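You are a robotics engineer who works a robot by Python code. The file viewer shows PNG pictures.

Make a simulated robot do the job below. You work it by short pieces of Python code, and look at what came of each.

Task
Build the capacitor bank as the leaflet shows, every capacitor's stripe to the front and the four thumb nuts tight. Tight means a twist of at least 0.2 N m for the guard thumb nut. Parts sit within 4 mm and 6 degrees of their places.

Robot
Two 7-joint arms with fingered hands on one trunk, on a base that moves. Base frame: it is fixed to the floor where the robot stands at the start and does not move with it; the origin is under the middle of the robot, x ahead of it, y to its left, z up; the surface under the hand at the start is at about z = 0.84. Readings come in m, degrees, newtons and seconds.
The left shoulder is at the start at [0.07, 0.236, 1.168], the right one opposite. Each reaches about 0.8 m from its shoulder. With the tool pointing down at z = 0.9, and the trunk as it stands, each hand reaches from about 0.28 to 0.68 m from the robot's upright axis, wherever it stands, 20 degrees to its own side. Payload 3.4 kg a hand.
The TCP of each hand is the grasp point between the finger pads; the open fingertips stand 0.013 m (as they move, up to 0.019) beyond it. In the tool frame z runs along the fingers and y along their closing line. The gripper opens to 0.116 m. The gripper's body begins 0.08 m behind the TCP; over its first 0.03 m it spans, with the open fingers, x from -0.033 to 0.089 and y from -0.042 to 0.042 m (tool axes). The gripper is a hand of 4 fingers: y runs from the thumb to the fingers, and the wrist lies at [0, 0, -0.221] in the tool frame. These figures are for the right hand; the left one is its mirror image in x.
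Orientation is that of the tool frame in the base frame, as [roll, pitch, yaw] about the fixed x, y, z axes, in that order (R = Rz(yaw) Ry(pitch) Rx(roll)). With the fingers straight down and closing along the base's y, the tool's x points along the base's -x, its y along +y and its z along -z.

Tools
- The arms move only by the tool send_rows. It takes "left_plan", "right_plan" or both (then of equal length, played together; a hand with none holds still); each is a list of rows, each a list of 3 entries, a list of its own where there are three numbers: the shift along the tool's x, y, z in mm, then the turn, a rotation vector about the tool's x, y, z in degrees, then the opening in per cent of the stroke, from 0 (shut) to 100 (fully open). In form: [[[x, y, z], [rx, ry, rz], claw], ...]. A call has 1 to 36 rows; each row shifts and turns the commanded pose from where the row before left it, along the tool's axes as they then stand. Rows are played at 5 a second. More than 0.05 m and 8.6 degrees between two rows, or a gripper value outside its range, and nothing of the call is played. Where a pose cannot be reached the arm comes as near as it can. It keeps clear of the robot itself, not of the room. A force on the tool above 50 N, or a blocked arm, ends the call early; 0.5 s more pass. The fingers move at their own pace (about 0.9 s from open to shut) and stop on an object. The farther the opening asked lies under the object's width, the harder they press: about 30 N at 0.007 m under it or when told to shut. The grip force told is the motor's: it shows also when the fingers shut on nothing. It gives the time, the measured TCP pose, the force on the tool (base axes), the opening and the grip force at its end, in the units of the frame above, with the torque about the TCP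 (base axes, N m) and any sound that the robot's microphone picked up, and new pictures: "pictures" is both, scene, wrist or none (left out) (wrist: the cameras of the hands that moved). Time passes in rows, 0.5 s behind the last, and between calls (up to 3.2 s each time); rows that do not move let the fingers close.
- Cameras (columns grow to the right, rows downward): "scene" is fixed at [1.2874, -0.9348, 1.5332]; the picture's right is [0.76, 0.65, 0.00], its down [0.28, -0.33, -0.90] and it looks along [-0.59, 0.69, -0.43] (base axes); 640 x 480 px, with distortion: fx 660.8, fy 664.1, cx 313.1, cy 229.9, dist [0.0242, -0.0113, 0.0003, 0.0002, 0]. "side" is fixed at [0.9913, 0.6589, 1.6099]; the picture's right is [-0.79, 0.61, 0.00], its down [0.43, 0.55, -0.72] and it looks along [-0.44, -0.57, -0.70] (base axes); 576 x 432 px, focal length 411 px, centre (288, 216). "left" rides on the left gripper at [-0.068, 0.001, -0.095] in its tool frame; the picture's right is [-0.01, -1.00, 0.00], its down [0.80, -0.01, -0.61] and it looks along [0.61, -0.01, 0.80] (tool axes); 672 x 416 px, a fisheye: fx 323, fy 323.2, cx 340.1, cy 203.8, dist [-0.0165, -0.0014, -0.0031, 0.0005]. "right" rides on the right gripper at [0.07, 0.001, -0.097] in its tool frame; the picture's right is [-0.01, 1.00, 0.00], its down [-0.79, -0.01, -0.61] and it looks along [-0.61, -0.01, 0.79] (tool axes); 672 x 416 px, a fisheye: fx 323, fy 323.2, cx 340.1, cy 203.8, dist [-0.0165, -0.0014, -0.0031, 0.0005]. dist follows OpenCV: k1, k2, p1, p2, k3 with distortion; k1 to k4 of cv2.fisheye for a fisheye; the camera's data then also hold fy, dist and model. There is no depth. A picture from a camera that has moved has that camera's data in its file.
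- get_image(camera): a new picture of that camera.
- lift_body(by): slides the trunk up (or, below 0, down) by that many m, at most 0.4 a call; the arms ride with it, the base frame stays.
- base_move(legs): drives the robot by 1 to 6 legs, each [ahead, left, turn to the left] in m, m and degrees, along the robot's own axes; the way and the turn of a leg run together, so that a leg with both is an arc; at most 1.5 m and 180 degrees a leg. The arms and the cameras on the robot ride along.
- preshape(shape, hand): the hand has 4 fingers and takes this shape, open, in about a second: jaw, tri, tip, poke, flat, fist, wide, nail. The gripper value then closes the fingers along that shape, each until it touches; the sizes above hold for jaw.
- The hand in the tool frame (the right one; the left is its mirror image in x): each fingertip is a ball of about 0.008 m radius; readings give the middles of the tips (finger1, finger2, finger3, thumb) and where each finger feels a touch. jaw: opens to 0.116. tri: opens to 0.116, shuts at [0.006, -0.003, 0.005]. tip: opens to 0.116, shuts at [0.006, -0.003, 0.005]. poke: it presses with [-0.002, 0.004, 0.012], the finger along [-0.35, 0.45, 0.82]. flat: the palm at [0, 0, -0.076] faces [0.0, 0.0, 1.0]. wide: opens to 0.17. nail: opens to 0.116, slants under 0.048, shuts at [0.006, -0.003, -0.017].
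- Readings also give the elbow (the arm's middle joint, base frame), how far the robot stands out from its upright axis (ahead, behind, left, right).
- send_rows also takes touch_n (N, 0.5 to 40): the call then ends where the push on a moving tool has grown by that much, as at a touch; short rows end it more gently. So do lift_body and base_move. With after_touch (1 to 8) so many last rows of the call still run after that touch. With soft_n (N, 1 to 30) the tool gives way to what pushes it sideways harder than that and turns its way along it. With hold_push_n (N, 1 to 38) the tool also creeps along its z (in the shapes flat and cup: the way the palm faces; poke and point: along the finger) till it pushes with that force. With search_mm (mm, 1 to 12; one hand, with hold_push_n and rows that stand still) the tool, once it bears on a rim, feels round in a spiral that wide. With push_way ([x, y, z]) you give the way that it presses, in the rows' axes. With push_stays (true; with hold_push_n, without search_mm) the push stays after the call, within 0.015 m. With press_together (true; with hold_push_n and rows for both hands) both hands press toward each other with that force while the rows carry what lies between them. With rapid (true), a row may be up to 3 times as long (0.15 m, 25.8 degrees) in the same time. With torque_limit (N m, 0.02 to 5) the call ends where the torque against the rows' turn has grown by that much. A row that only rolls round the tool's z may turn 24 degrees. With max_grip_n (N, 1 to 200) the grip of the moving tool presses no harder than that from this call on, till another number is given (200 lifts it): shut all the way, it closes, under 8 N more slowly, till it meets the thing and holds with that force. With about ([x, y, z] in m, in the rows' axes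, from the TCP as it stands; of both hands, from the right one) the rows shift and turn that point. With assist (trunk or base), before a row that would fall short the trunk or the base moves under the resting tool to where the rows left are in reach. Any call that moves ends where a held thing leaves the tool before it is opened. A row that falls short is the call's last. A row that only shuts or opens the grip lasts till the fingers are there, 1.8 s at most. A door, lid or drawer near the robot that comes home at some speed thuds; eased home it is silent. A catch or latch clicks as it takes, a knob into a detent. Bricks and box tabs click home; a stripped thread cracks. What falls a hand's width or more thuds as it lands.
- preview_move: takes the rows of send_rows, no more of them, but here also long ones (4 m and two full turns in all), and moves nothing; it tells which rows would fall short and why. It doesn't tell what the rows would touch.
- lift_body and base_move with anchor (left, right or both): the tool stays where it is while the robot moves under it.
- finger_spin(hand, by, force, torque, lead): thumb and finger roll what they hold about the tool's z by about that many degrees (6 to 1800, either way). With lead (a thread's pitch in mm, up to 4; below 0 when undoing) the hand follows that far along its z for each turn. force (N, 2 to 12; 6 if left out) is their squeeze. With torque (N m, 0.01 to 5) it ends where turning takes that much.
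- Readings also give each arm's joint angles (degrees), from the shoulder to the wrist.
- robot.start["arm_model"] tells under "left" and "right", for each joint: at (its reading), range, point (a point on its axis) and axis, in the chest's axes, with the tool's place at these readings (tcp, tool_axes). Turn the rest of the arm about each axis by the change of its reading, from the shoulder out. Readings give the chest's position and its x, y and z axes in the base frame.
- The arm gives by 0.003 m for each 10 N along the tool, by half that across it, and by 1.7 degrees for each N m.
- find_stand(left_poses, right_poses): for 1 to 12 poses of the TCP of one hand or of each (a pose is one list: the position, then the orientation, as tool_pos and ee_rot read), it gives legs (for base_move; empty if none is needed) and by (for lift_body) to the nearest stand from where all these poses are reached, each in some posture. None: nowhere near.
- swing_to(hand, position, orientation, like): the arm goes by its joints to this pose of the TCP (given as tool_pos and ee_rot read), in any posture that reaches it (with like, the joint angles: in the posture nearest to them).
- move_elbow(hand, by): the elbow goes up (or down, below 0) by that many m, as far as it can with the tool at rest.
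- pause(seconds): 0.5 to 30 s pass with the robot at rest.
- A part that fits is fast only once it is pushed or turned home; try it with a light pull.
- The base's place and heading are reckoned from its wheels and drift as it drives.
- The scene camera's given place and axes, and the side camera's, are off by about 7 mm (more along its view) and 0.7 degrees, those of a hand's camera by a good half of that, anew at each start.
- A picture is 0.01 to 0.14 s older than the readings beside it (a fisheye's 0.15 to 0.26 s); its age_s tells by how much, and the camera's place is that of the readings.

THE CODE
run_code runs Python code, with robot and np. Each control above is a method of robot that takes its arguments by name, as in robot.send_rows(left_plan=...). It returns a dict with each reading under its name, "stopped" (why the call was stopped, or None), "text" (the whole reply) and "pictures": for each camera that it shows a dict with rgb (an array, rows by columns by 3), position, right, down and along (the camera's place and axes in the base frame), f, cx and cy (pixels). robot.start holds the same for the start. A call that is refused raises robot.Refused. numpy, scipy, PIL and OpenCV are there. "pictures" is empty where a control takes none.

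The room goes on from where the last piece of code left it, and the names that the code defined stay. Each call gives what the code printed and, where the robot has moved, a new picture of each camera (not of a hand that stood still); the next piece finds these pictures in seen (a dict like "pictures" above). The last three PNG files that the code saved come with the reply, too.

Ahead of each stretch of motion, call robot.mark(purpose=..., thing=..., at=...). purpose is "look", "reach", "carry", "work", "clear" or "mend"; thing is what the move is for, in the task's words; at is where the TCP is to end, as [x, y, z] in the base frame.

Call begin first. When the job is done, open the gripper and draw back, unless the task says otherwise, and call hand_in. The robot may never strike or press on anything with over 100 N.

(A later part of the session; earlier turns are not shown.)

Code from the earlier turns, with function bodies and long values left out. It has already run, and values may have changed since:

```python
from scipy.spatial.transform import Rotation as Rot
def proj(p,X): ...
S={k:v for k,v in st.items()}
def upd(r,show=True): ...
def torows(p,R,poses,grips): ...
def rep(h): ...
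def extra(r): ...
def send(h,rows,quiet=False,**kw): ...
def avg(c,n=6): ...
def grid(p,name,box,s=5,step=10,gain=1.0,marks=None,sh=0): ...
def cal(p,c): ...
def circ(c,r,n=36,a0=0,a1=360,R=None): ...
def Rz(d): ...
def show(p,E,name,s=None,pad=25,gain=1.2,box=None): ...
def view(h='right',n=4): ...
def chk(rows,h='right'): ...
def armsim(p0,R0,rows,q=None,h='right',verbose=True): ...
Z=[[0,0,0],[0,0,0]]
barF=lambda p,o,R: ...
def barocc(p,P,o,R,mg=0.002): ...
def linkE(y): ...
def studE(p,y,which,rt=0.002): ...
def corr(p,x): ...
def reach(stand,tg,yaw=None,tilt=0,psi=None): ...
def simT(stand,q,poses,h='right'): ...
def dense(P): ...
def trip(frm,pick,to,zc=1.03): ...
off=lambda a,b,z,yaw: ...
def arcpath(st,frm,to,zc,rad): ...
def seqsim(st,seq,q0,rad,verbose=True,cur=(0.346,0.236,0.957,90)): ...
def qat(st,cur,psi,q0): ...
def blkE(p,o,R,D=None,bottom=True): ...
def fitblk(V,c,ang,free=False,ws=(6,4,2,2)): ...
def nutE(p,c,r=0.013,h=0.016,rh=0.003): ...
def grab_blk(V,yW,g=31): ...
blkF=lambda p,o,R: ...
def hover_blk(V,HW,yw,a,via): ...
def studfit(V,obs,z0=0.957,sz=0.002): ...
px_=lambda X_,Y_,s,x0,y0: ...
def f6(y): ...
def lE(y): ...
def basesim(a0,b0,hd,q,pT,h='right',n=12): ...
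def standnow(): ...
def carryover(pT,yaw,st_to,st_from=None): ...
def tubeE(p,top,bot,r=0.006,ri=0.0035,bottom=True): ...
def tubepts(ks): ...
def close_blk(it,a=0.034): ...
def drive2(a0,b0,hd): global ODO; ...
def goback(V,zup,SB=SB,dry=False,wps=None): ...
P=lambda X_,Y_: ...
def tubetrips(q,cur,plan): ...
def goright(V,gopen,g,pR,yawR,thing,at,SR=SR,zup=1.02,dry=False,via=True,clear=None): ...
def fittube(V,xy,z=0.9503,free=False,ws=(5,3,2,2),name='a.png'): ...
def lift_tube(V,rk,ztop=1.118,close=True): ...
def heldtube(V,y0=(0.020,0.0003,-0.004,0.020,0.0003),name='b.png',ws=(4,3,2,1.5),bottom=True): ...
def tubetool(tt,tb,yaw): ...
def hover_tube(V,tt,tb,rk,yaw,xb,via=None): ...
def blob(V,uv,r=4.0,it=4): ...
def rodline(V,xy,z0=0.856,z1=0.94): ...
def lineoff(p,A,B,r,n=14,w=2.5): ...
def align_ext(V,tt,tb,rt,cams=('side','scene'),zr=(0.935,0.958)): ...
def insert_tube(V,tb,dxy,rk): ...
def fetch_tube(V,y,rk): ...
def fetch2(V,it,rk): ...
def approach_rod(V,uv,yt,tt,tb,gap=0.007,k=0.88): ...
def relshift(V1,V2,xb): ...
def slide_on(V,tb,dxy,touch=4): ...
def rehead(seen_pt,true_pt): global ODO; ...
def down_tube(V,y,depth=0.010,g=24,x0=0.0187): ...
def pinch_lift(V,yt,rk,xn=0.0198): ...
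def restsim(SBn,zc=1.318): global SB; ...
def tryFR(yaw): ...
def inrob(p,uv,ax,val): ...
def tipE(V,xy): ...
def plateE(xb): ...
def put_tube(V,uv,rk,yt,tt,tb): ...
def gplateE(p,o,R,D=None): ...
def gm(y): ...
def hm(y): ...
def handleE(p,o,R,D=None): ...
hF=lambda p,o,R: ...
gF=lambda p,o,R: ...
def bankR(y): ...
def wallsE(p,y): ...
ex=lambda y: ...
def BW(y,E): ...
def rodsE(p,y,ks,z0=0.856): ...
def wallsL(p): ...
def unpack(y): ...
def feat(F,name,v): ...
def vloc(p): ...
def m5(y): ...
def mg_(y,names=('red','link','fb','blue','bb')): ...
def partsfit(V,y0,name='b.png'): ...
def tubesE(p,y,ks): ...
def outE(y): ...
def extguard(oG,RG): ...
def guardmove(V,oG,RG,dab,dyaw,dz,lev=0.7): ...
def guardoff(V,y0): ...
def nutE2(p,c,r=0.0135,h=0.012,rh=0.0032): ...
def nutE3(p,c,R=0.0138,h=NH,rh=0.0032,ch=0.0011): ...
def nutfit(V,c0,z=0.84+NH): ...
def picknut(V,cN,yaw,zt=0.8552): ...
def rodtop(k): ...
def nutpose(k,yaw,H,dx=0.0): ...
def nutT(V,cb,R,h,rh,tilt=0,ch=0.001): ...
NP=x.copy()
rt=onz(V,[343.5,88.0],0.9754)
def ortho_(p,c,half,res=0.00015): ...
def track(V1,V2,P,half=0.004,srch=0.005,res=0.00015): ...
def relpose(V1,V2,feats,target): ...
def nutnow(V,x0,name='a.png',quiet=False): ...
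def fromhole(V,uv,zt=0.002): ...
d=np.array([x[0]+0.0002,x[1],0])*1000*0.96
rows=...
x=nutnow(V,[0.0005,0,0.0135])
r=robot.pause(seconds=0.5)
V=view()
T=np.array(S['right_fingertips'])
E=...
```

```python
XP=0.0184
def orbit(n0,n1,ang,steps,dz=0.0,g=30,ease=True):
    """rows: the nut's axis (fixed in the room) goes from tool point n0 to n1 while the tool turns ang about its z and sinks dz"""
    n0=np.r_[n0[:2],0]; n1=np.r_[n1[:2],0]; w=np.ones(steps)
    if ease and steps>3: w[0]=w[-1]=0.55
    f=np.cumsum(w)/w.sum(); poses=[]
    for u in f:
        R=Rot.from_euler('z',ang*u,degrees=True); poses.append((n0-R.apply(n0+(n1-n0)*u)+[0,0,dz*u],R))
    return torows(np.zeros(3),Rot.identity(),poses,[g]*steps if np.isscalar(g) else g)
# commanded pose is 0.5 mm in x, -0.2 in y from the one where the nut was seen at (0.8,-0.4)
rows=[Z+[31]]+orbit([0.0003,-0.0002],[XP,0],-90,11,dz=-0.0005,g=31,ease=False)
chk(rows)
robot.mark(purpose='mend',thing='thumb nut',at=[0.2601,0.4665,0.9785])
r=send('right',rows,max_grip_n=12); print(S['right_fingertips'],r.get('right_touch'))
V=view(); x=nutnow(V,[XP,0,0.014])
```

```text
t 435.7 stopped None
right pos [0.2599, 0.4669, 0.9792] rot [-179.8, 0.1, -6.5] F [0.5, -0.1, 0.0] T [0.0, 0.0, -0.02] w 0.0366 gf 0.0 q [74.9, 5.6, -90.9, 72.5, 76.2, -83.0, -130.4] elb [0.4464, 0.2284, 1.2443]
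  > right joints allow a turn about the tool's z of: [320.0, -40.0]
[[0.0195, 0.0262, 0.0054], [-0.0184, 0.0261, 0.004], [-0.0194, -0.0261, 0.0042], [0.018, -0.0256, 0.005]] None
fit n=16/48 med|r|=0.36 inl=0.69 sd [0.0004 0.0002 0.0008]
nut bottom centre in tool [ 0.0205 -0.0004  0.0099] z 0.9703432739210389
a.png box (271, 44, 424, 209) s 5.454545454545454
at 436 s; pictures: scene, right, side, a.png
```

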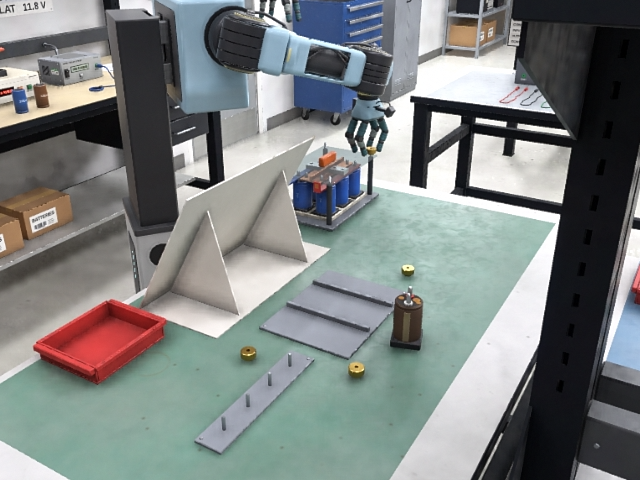

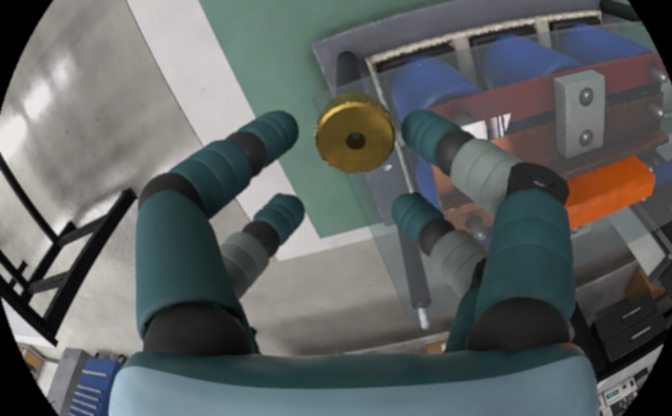

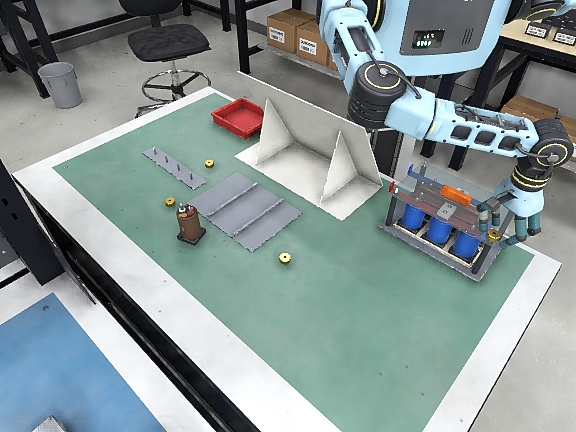

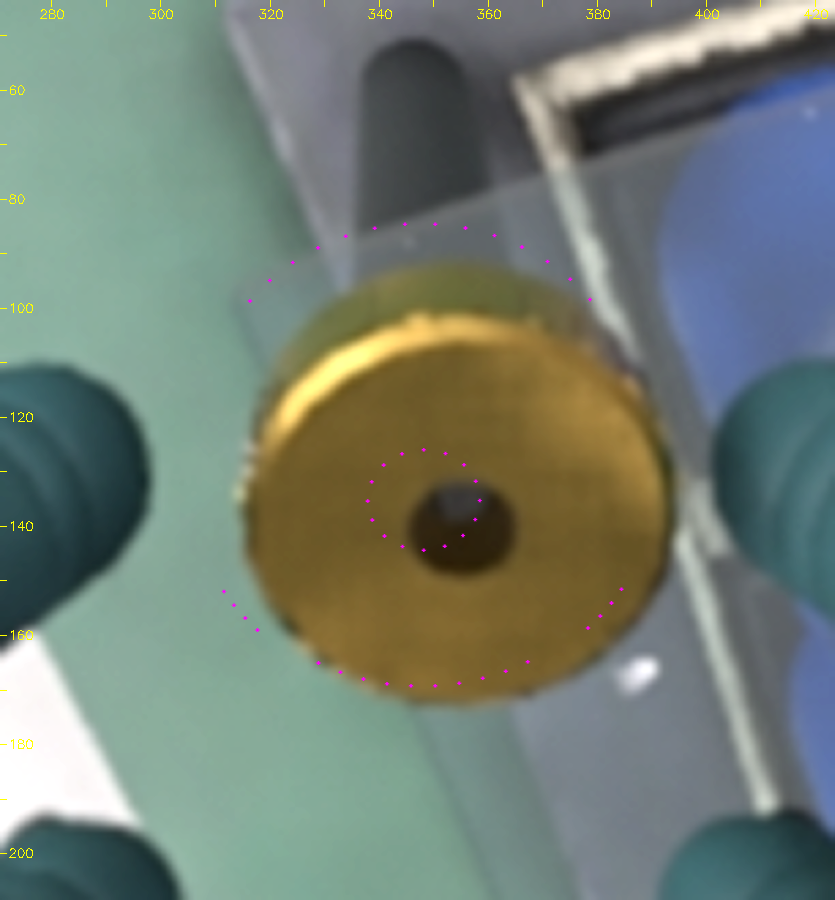

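```python
from scipy import ndimage as ndi
def holeuv(V,uv0=(351,135),w=24):
    im=V['rgb'].astype(float); u0,v0=int(uv0[0]),int(uv0[1]); c=im[v0-w:v0+w,u0-w:u0+w]; g=ndi.gaussian_filter(c[...,0]+c[...,1]-1.2*c[...,2],1)
    yy,xx=np.mgrid[-16:17,-16:17]; rr=np.hypot(xx/1.08,yy); k=((rr>10)&(rr<15))/((rr>10)&(rr<15)).sum()-(rr<8)/(rr<8).sum()
    m=ndi.correlate(np.log(np.maximum(g,0)+15),k,mode='nearest'); m[:8]=m[-8:]=-9; m[:,:8]=m[:,-8:]=-9; j,i=np.unravel_index(m.argmax(),m.shape); return np.array([u0-w+i,v0-w+j],float)
def seenut(V,zb=0.0145,**kw):
    uv=holeuv(V); return nutnow(V,fromhole(V,uv,zb-NP[3]),**kw)
x=seenut(V); LOG=[(np.array(S['right_tool_pos']),S['right_ee_rot'][2],x)]
PIV=np.array([0.0208,0.0005])
robot.mark(purpose='work',thing='thumb nut',at=[0.2601,0.4665,0.974])
r=send('right',[[[(x[0]-XP)*850,(x[1]-0.0005)*850,0.3],[0,0,0],22],Z+[13],Z+[13]],max_grip_n=12); print(S['right_fingertips'],r.get('right_touch'))
V=view(); x=seenut(V)
```

```text
fit n=50/48 med|r|=0.21 inl=0.98 sd [0.0002 0.0001 0.0003]
nut bottom centre in tool [0.0163 0.0022 0.0142] z 0.9660206244874592
a.png box (280, 52, 429, 212) s 5.625
t 437.2 stopped None
right pos [0.2583, 0.4645, 0.9778] rot [-179.8, 0.2, -6.5] F [-1.3, 0.8, -0.2] T [0.01, 0.04, -0.01] w 0.0188 gf 12.5 q [74.7, 5.7, -91.0, 73.2, 76.0, -82.9, -129.9] elb [0.4463, 0.2245, 1.243]
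  > right joints allow a turn about the tool's z of: [320.0, -40.0]
[[0.0185, 0.0188, 0.0042], [-0.0197, 0.0051, 0.0017], [-0.0191, -0.006, 0.0007], [0.0183, -0.0183, 0.0041]] [[0.019, 0.0125, 0.0051], None, None, [0.0189, -0.0128, 0.0037]]
fit n=51/48 med|r|=0.17 inl=0.88 sd [0.0001 0.0001 0.0003]
nut bottom centre in tool [0.0186 0.0001 0.0126] z 0.9664569527705617
a.png box (273, 47, 424, 209) s 5.555555555555555
at 437 s; pictures: scene, right, side, a.png
```

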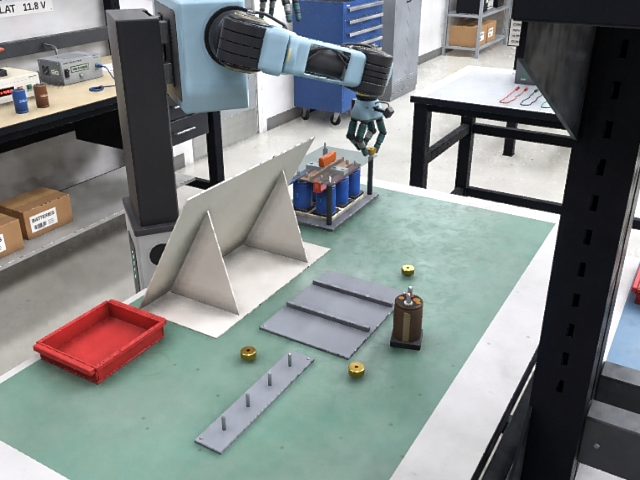

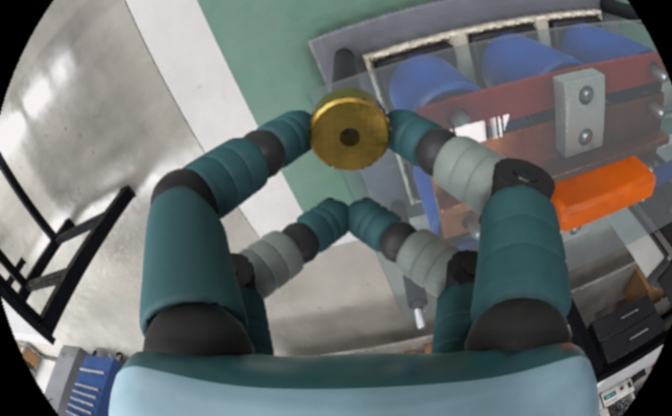

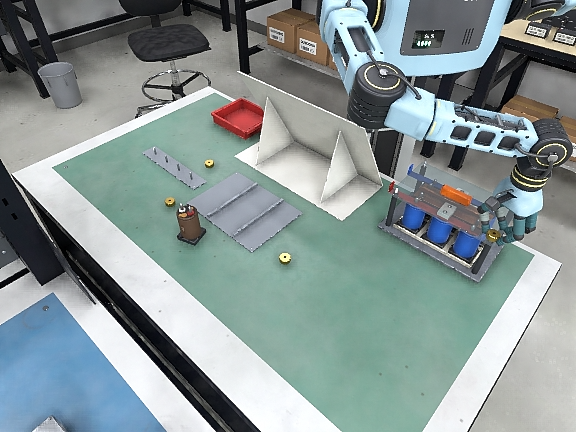

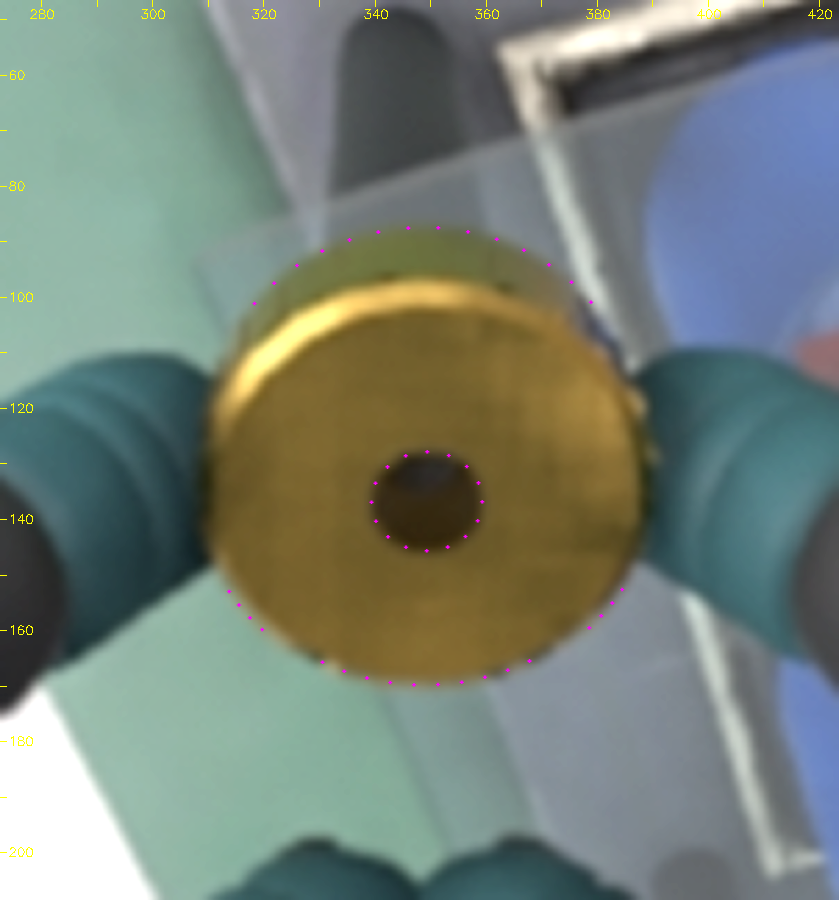

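```python
def twist(r=None):
    F=np.array((r or {}).get('right_mean force',S['right_ft_force'])); T=np.array(S['right_wrist_torque']); R=Rot.from_euler('xyz',S['right_ee_rot'],degrees=True)
    arm=R.apply([XP,0,0.004]); t=(T-np.cross(arm,F))[2]; print('  force in tool',R.inv().apply(F).round(1),'twist on the hand about the nut %.3f'%t); return t
def turnrows(ang,step,lead,g):
    n=int(np.ceil(abs(ang)/step+0.9)); w=np.ones(n); w[0]=w[-1]=0.55; a=ang*w/w.sum()
    return [[[0,0,float(lead*k/360)],[0,0,float(k)],g] for k in a]
rows=turnrows(130,15,1.0,13)
try: r=send('right',rows,about=[*map(float,PIV),0.0],torque_limit=0.2)
except robot.Refused as e:
    print('refused',e); r=None
if r:
    print(S['right_fingertips'],r.get('right_touch')); twist(r); V=view(); x=seenut(V,0.013); LOG.append((np.array(S['right_tool_pos']),S['right_ee_rot'][2],x))
```

```text
refused row 2 steps farther than a row can; nothing moved
at 437 s; pictures: scene, side
```

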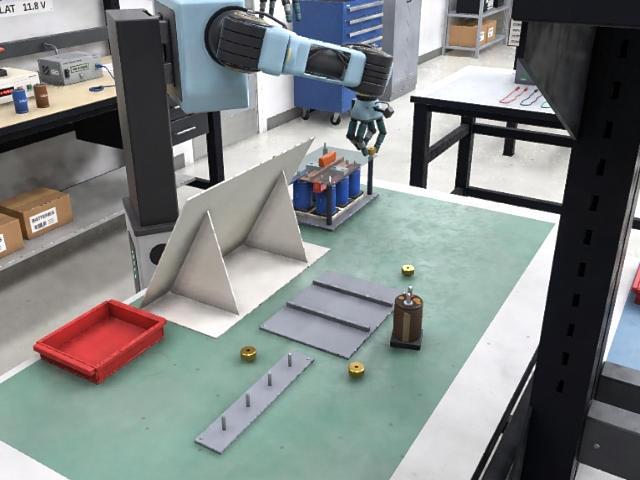

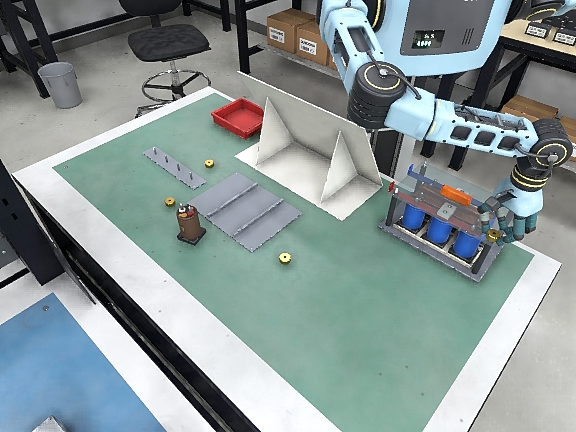

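```python
rows=turnrows(130,8.5,1.0,13); print(len(rows))
r=send('right',rows,about=[*map(float,PIV),0.0],torque_limit=0.2)
print(S['right_fingertips'],r.get('right_touch')); twist(r); V=view(); x=seenut(V,0.013); LOG.append((np.array(S['right_tool_pos']),S['right_ee_rot'][2],x))
```

```text
17
t 441.1 stopped None
right pos [0.2938, 0.4766, 0.9773] rot [180.0, -0.1, -136.4] F [0.5, 2.9, -0.1] T [-0.01, 0.02, -0.03] w 0.0183 gf 11.9 q [70.1, 7.9, -83.3, 70.3, 70.0, -86.8, -6.6] elb [0.4551, 0.212, 1.2261]
  > right joints allow a turn about the tool's z of: [200.0, -160.0]
[[0.019, 0.0193, 0.0049], [-0.0197, 0.0051, 0.0017], [-0.0191, -0.006, 0.0007], [0.0189, -0.0175, 0.0034]] [[0.0197, 0.0143, 0.0053], None, None, [0.0185, -0.0118, 0.0045]]
  force in tool [-2.4  1.8  0.1] twist on the hand about the nut 0.002
fit n=51/48 med|r|=0.11 inl=0.98 sd [0.0001 0.0001 0.0003]
nut bottom centre in tool [0.0194 0.0012 0.0132] z 0.964979828711455
a.png box (276, 44, 427, 206) s 5.555555555555555
at 441 s; pictures: scene, right, side, a.png
```

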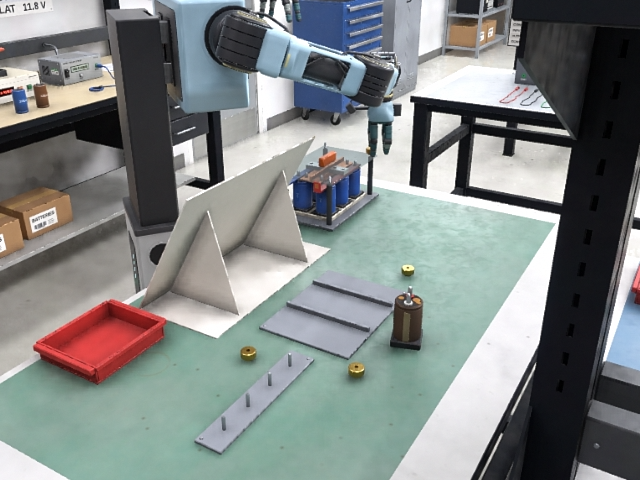

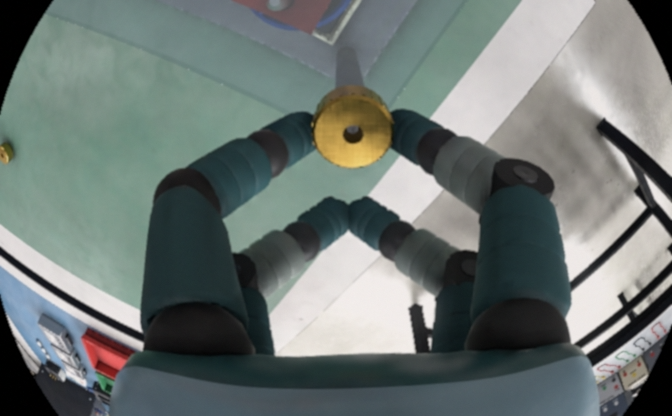

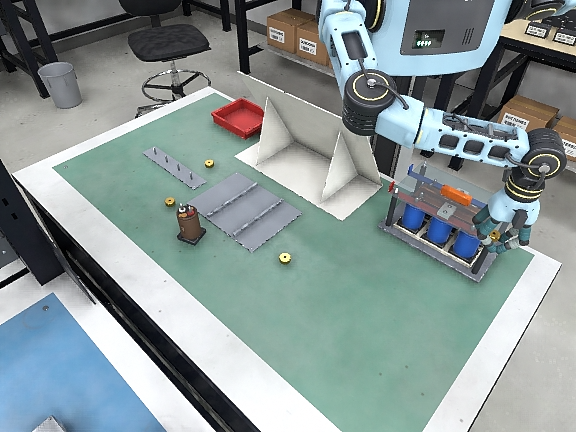

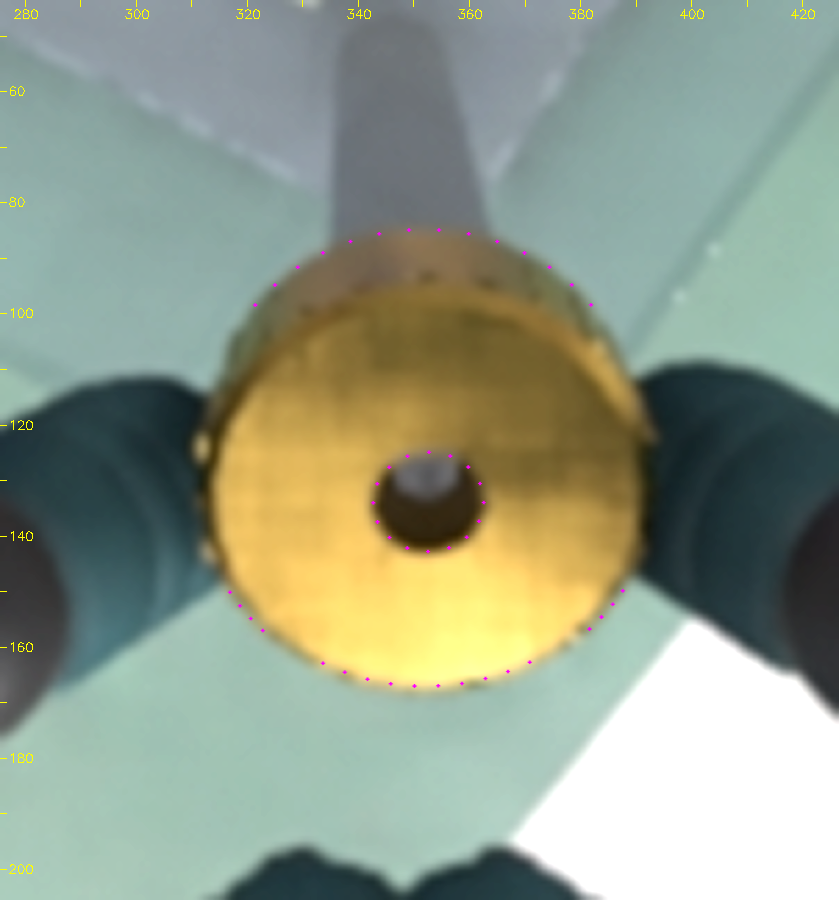

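```python
rows=turnrows(145,8.5,1.0,13); print(len(rows))
r=send('right',rows,about=[0.0205,0.0008,0.0],torque_limit=0.2)
print(S['right_fingertips'],r.get('right_touch')); twist(r); V=view(); x=seenut(V,0.013); LOG.append((np.array(S['right_tool_pos']),S['right_ee_rot'][2],x))
```

```text
18
t 445.3 stopped None
right pos [0.2737, 0.4412, 0.9774] rot [179.9, 0.4, 78.4] F [0.3, -3.4, 0.2] T [-0.02, 0.02, 0.0] w 0.0178 gf 11.7 q [57.4, 8.5, -69.6, 81.1, 55.8, -97.9, 141.1] elb [0.4481, 0.1907, 1.1747]
  > right joints allow a turn about the tool's z of: [50.0, -320.0]
[[0.0186, 0.0179, 0.0044], [-0.0197, 0.0051, 0.0017], [-0.0191, -0.006, 0.0007], [0.0181, -0.0174, 0.0041]] [[0.0207, 0.0128, 0.0049], None, None, [0.0197, -0.0118, 0.0039]]
  force in tool [-3.3  1.  -0.2] twist on the hand about the nut 0.018
fit n=49/48 med|r|=0.17 inl=0.84 sd [0.0001 0.0001 0.0003]
nut bottom centre in tool [0.0204 0.0005 0.0126] z 0.9668517412652549
a.png box (274, 42, 425, 205) s 5.521472392638037
at 445 s; pictures: scene, right, side, a.png
```

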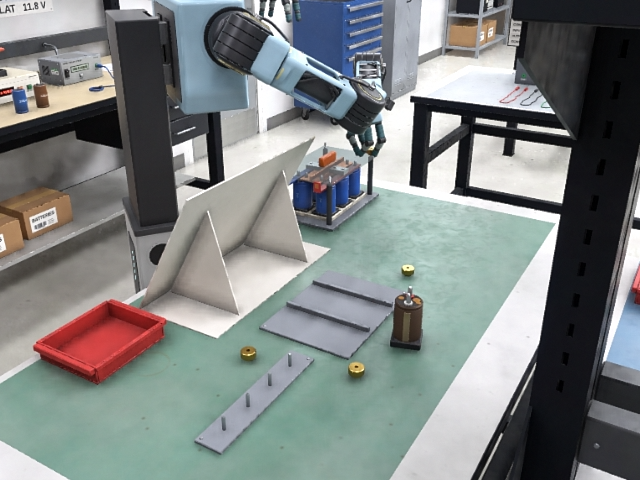

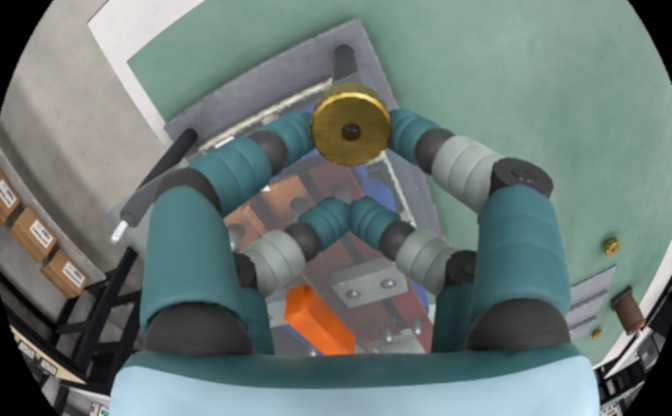

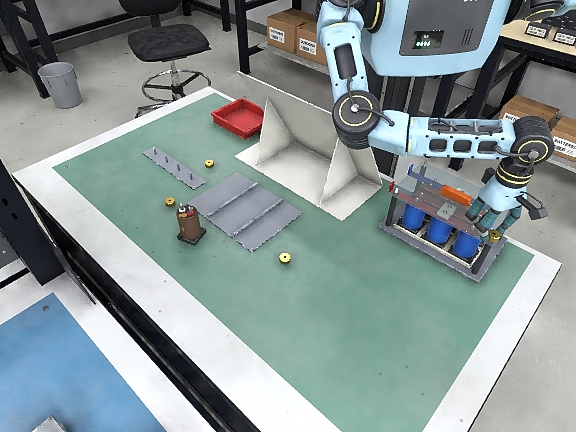

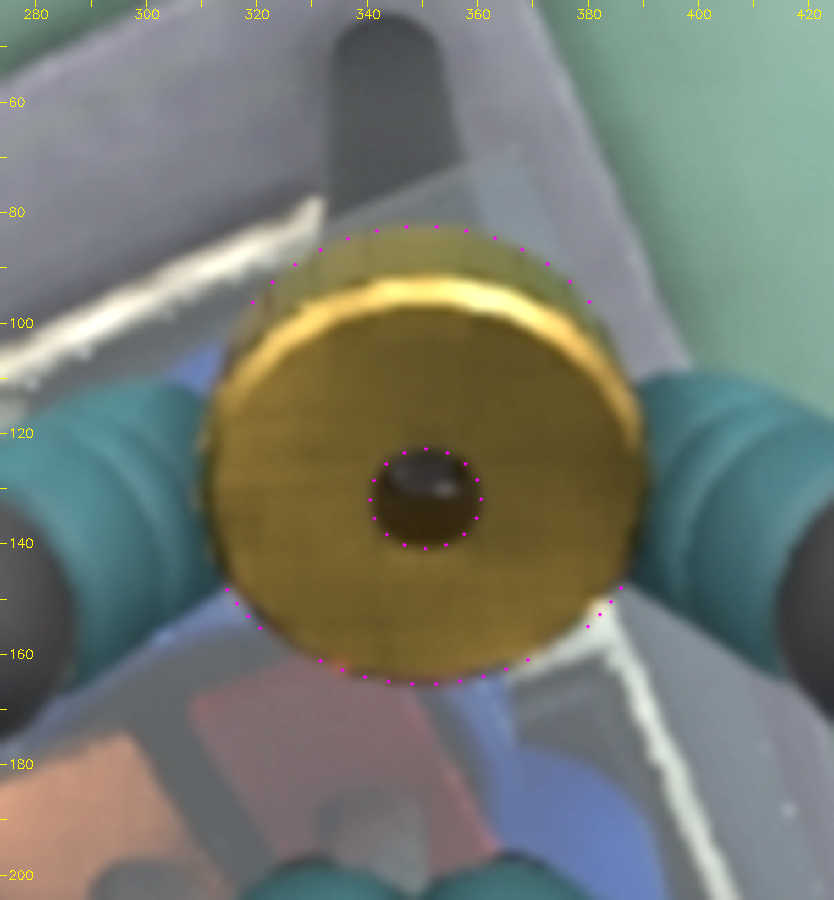

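```python
L0_=[(np.array([0.2754,0.483,0]),-76.3,np.array([0.0177,0.0017,0])),(np.array([0.2752,0.4829,0]),-96.5,np.array([0.0171,-0.0059,0])),(np.array([0.2786,0.4647,0]),-96.6,np.array([0.0008,-0.0004,0])),(np.array([0.2583,0.4645,0]),-6.5,np.array([0.0186,0.0001,0]))]
def fitpiv(L):
    A=[];b=[]
    for P,yw,n in L:
        R=Rz(yw).as_matrix()[:2,:2]@np.diag([1,-1.]); A.append(np.c_[np.eye(2),-R]); b.append(P[:2]+R@n[:2])
    A=np.vstack(A); b=np.concatenate(b); s=np.linalg.lstsq(A,b,rcond=None)[0]; print('axis',s[:2],'delta',s[2:],'res mm',((A@s-b)*1000).round(1)); return s
s_=fitpiv(L0_+LOG)
def armnow(): return armsim(V['tp'],V['tR'],[Z+[0]])
armnow()
```

```text
axis [0.2784 0.4628] delta [ 0.0019 -0.0001] res mm [-0.1 -0.8 -0.6 -0.5 -0.4  0.8 -0.3  0.6  0.6  0.   0.8  0.1 -0.1 -0.2]
arm clearance mm 39 row 0 Dmax 0.476 q end [ 58.   8. -70.  81.  56. -98. 141.] psi -33 elbow [0.4748 0.0836 1.1744]
at 445 s; pictures: none, as the robot has not moved
```

```python
DL=np.array([0.0019,-0.0001]); NT=np.array([0.0183,0.0004])
def backstroke(x,ang,dz=0.0,step=22,g=30):
    n=int(np.ceil(abs(ang)/step+0.9)); rows=[Z+[g]]+orbit(x[:2]+DL,NT+DL,-abs(ang),n,dz=dz,g=g)
    r=send('right',rows,rapid=True); return r
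r=backstroke(x-[0.0005,0,0],265,dz=-0.0003)
V=view(); x=seenut(V,0.0135); LOG.append((np.array(S['right_tool_pos']),S['right_ee_rot'][2],x)); armnow()
```

```text
t 449.5 stopped None
right pos [0.259, 0.4694, 0.9783] rot [179.9, 0.0, -16.4] F [0.5, 0.5, -0.3] T [0.05, 0.0, 0.0] w 0.0351 gf 0.1 q [74.3, 4.6, -90.5, 71.0, 75.7, -83.3, -121.1] elb [0.4435, 0.2228, 1.2439]
  > right joints allow a turn about the tool's z of: [310.0, -50.0]
fit n=51/48 med|r|=0.18 inl=0.98 sd [0.0001 0.0001 0.0003]
nut bottom centre in tool [0.0188 0.001  0.0146] z 0.9657804764390626
a.png box (276, 45, 426, 206) s 5.590062111801243
arm clearance mm 97 row 0 Dmax 0.501 q end [  74.    5.  -90.   72.   76.  -84. -121.] psi -8 elbow [0.4771 0.1187 1.2416]
at 449 s; pictures: scene, right, side, a.png
```

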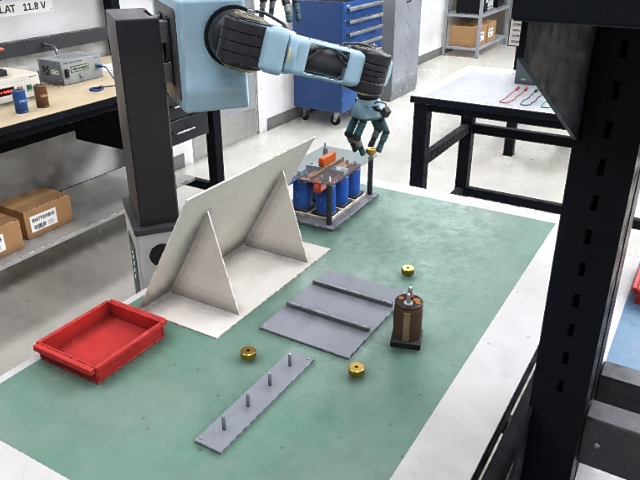

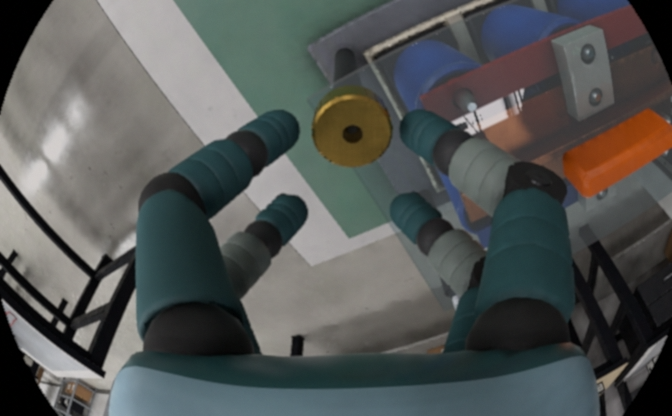

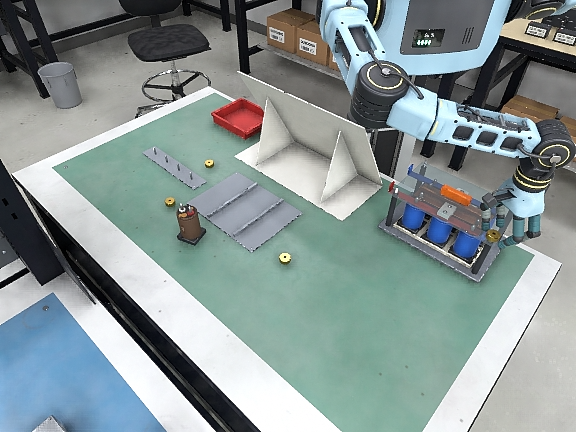

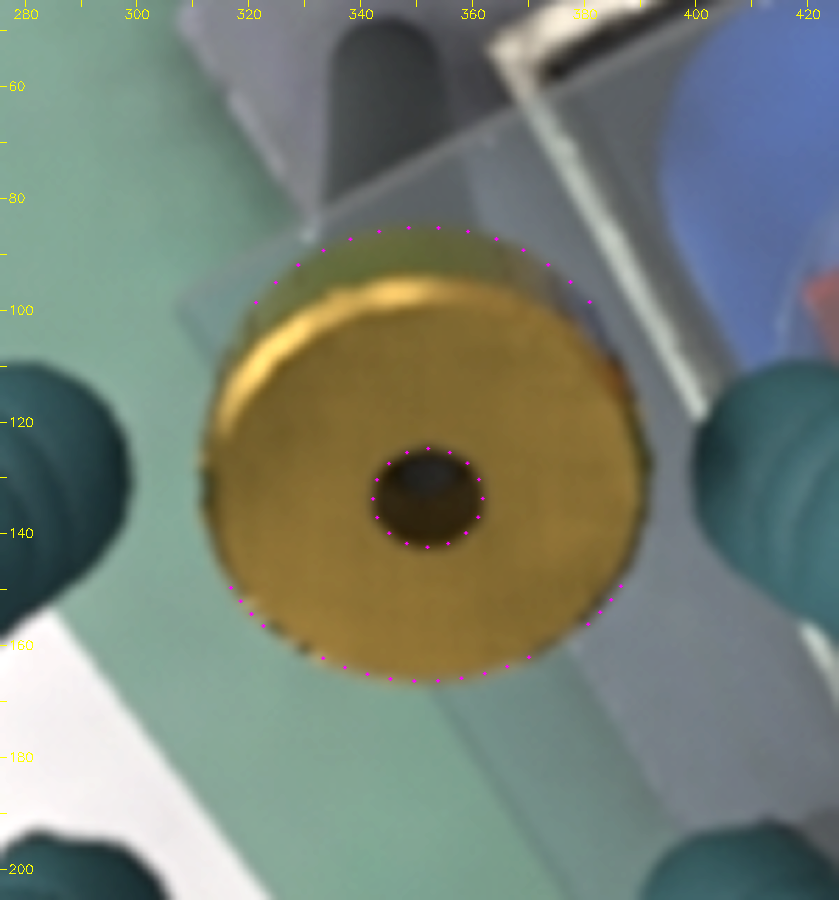

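```python
def stroke(x,ang,zb=0.0137,step=15,lim=0.2,grip=12,lead=1.0):
    d=np.r_[(x[:2]-NT)*0.8,x[2]-zb]*1000
    r=send('right',[[[*map(float,d)],[0,0,0],20],Z+[13],Z+[13]],max_grip_n=grip,quiet=True); print('  pinch gf',S['right_grip_force'],r.get('right_touch')); twist(r)
    rows=turnrows(ang,step,lead,13); kw=dict(rapid=True) if step>8.6 else {}
    y0=S['right_ee_rot'][2]
    r=send('right',rows,about=[*map(float,NT+DL),0.0],torque_limit=lim,**kw); print(S['right_fingertips'],r.get('right_touch'),'turned',round((y0-S['right_ee_rot'][2]+10)%360-10,1)); twist(r); return r
r=stroke(x,255,zb=0.0139)
V=view(); x=seenut(V,0.0135); LOG.append((np.array(S['right_tool_pos']),S['right_ee_rot'][2],x)); armnow()
```

```text
pinch gf 11.8 [[0.0189, 0.0133, 0.0047], None, None, [0.0175, -0.0125, 0.0038]]
  force in tool [-0.3 -0.1 -0.2] twist on the hand about the nut -0.031
t 454.7 stopped None
right pos [0.2793, 0.4429, 0.977] rot [-179.9, 0.1, 88.9] F [-0.5, -1.6, 0.8] T [-0.02, 0.02, 0.04] w 0.021 gf 12.4 q [58.0, 9.6, -70.5, 81.3, 56.6, -96.6, 130.4] elb [0.4518, 0.1929, 1.1774]
  > right joints allow a turn about the tool's z of: [60.0, -310.0]
[[0.0193, 0.0182, 0.0041], [-0.0183, 0.0054, 0.0], [-0.0191, -0.0076, 0.0002], [0.0187, -0.0192, 0.0043]] [[0.0191, 0.0125, 0.0035], None, None, [0.0179, -0.0141, 0.0039]] turned 254.6
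  force in tool [-1.6 -0.5 -0.8] twist on the hand about the nut 0.031
fit n=51/48 med|r|=0.16 inl=0.96 sd [0.0001 0.0001 0.0003]
nut bottom centre in tool [ 0.018  -0.0005  0.0136] z 0.9642759812526307
a.png box (272, 48, 422, 209) s 5.590062111801243
arm clearance mm 44 row 0 Dmax 0.474 q end [ 58.  10. -70.  82.  57. -97. 131.] psi -31 elbow [0.48  0.082 1.177]
at 455 s; pictures: scene, right, side, a.png
```

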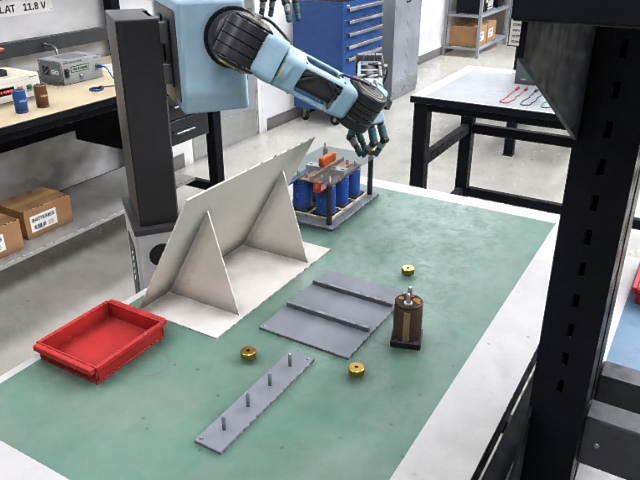

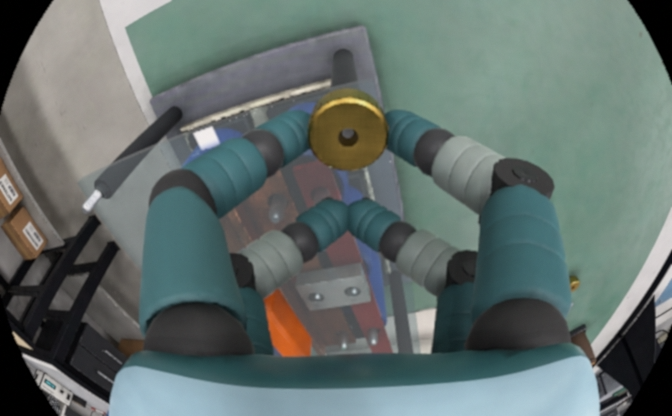

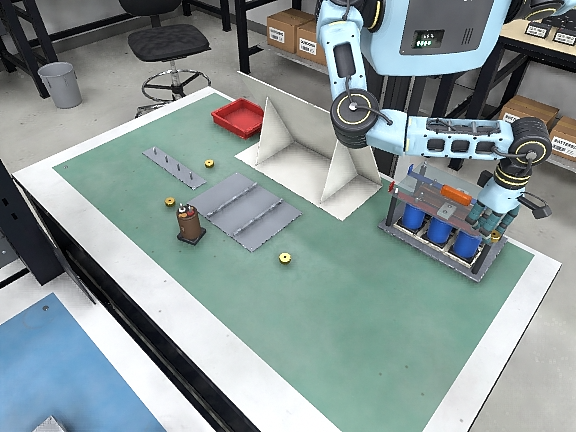

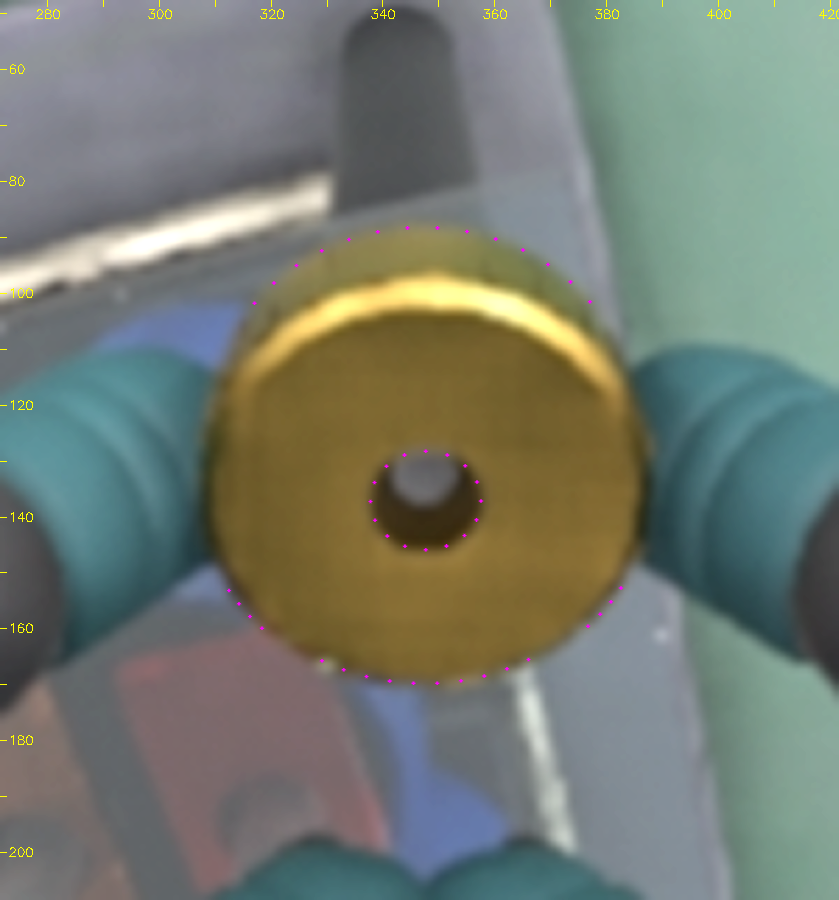

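```python
r=backstroke(x,255)
V=view(); x=seenut(V,0.0135,quiet=True); LOG.append((np.array(S['right_tool_pos']),S['right_ee_rot'][2],x))
r=stroke(x,255,zb=0.0142)
V=view(); x=seenut(V,0.0135); LOG.append((np.array(S['right_tool_pos']),S['right_ee_rot'][2],x)); armnow()
pc=cal(avg('scene',10),'scene'); u=proj(pc,rt[None])[0].astype(int); grid(pc,'c.png',(u[0]-35,u[1]-35,u[0]+35,u[1]+30),12)
```

```text
t 458.8 stopped None
right pos [0.2591, 0.4686, 0.9772] rot [-179.9, -0.2, -16.4] F [-0.5, 1.4, 3.5] T [-0.06, 0.08, 0.03] w 0.0356 gf 0.1 q [74.4, 4.7, -90.7, 71.3, 75.7, -83.2, -120.9] elb [0.4424, 0.226, 1.2436]
  > right joints allow a turn about the tool's z of: [310.0, -50.0]
fit n=51/48 med|r|=0.17 inl=0.96 sd [0.0001 0.0001 0.0003]
nut bottom centre in tool [ 0.0183 -0.0006  0.0131] z 0.9650450415948422
  pinch gf 12.4 [[0.0204, 0.0134, 0.0059], None, None, [0.0195, -0.0123, 0.0037]]
  force in tool [-0.8 -0.  -0.3] twist on the hand about the nut -0.010
t 464.4 stopped None
right pos [0.2762, 0.4422, 0.9768] rot [179.8, 0.3, 88.3] F [-2.3, -7.8, -0.6] T [-0.08, 0.0, 0.03] w 0.0185 gf 12.5 q [58.5, 9.3, -71.3, 81.0, 57.1, -96.6, 131.5] elb [0.453, 0.1926, 1.1807]
  > right joints allow a turn about the tool's z of: [60.0, -310.0]
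[[0.0197, 0.0188, 0.004], [-0.0191, 0.0078, 0.001], [-0.0186, -0.0051, 0.0012], [0.0178, -0.018, 0.004]] [[0.0204, 0.0132, 0.0036], None, None, [0.0204, -0.0133, 0.0042]] turned 255.2
  force in tool [-7.9 -2.1  0.6] twist on the hand about the nut -0.008
fit n=50/48 med|r|=0.24 inl=0.94 sd [0.0002 0.0001 0.0004]
nut bottom centre in tool [0.0196 0.0007 0.0142] z 0.9649153142883742
a.png box (275, 43, 425, 205) s 5.555555555555555
arm clearance mm 45 row 0 Dmax 0.474 q end [ 59.   9. -71.  82.  57. -97. 132.] psi -30 elbow [0.4789 0.0826 1.1796]
at 464 s; pictures: scene, side, a.png, c.png
```

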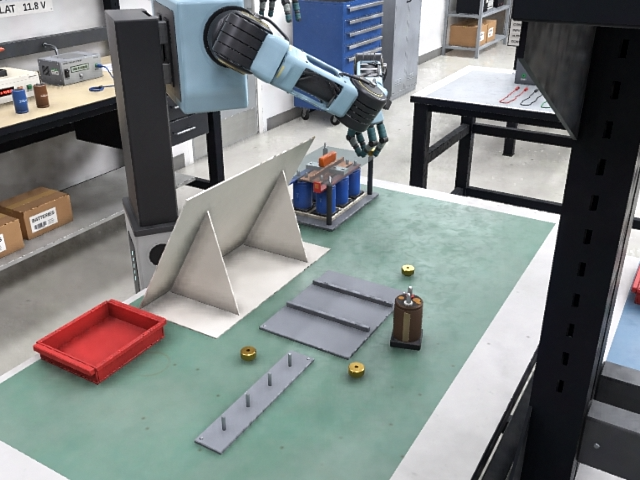

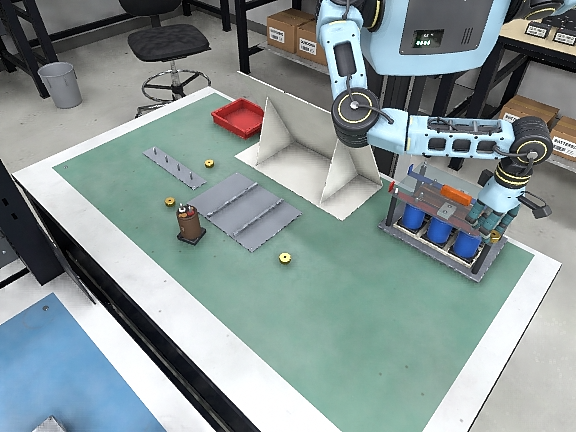

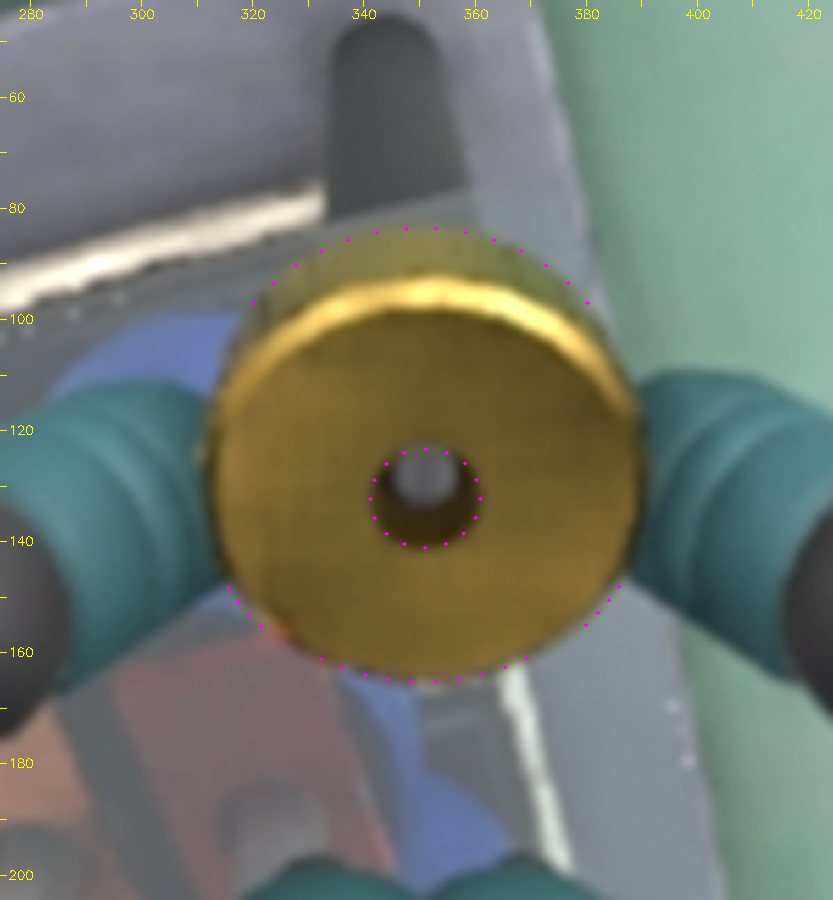

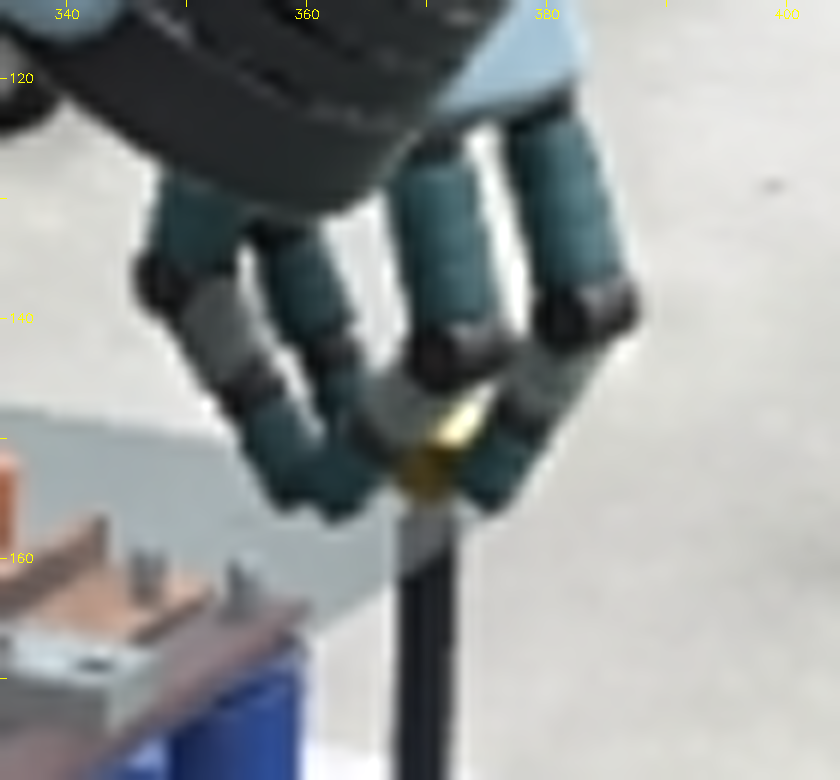

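```python
def Rnow(): return Rot.from_euler('xyz',S['right_ee_rot'],degrees=True)
def back2(ang,dw=(0,0),zto=0.9790,step=22,g=30):
    d=Rnow().inv().apply([dw[0],dw[1],0])[:2]; dz=S['right_tool_pos'][2]-zto
    n=int(np.ceil(abs(ang)/step+0.9)); rows=[[[0,0,float(dz*1000)],[0,0,0],g]]+orbit(NT+DL+d,NT+DL,-abs(ang),n,g=g)
    r=send('right',rows,rapid=True,quiet=True); print('back',r['stopped'],S['right_tool_pos'],S['right_ee_rot'],S['right_ft_force'],'q7',S['right_joint angles'][6],r.get('right_touch')); return r
def stroke2(ang,d=(0,0,0),step=15,lim=0.2,grip=11,lead=1.0):
    r=send('right',[[[*map(float,d)],[0,0,0],20],Z+[13],Z+[13]],max_grip_n=grip,quiet=True); print('  pinch gf',S['right_grip_force'],S['right_tool_pos'],r.get('right_touch')); twist(r)
    rows=turnrows(ang,step,lead,13); kw=dict(rapid=True) if step>8.6 else {}
    y0=S['right_ee_rot'][2]
    r=send('right',rows,about=[*map(float,NT+DL),0.0],torque_limit=lim,quiet=True,**kw)
    print('  turned',round((y0-S['right_ee_rot'][2]+10)%360-10,1),r['stopped'],S['right_tool_pos'],'F',S['right_ft_force'],'T',S['right_wrist_torque'],r.get('right_touch')); twist(r); return r
r=back2(255,(0,-0.0006))
V=view(); x=seenut(V,0.0145,quiet=True); LOG.append((np.array(S['right_tool_pos']),S['right_ee_rot'][2],x))
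r=stroke2(255,(0,0,0.6))
V=view(); x=seenut(V,0.0145); LOG.append((np.array(S['right_tool_pos']),S['right_ee_rot'][2],x))
```

```text
back None [0.2588, 0.4711, 0.9811] [-179.9, -0.2, -16.4] [0.0, 0.1, 0.1] q7 -120.8 None
fit n=51/48 med|r|=0.25 inl=0.94 sd [0.0002 0.0001 0.0004]
nut bottom centre in tool [0.0193 0.0014 0.018 ] z 0.9646244564295293
  pinch gf 11.0 [0.2593, 0.4697, 0.9792] [[0.0182, 0.0136, 0.0041], None, None, [0.0191, -0.0124, 0.0038]]
  force in tool [-0.1  0.5  0.2] twist on the hand about the nut 0.029
  turned 254.9 None [0.2762, 0.4421, 0.979] F [-1.4, -2.9, 0.6] T [-0.01, 0.01, 0.03] [[0.0182, 0.0129, 0.0042], None, None, [0.0191, -0.0129, 0.0045]]
  force in tool [-2.9 -1.3 -0.6] twist on the hand about the nut 0.006
fit n=51/48 med|r|=0.25 inl=0.84 sd [0.0002 0.0001 0.0003]
nut bottom centre in tool [0.0187 0.0003 0.0168] z 0.963909532009051
a.png box (275, 43, 423, 203) s 5.625
at 473 s; pictures: scene, side, a.png
```

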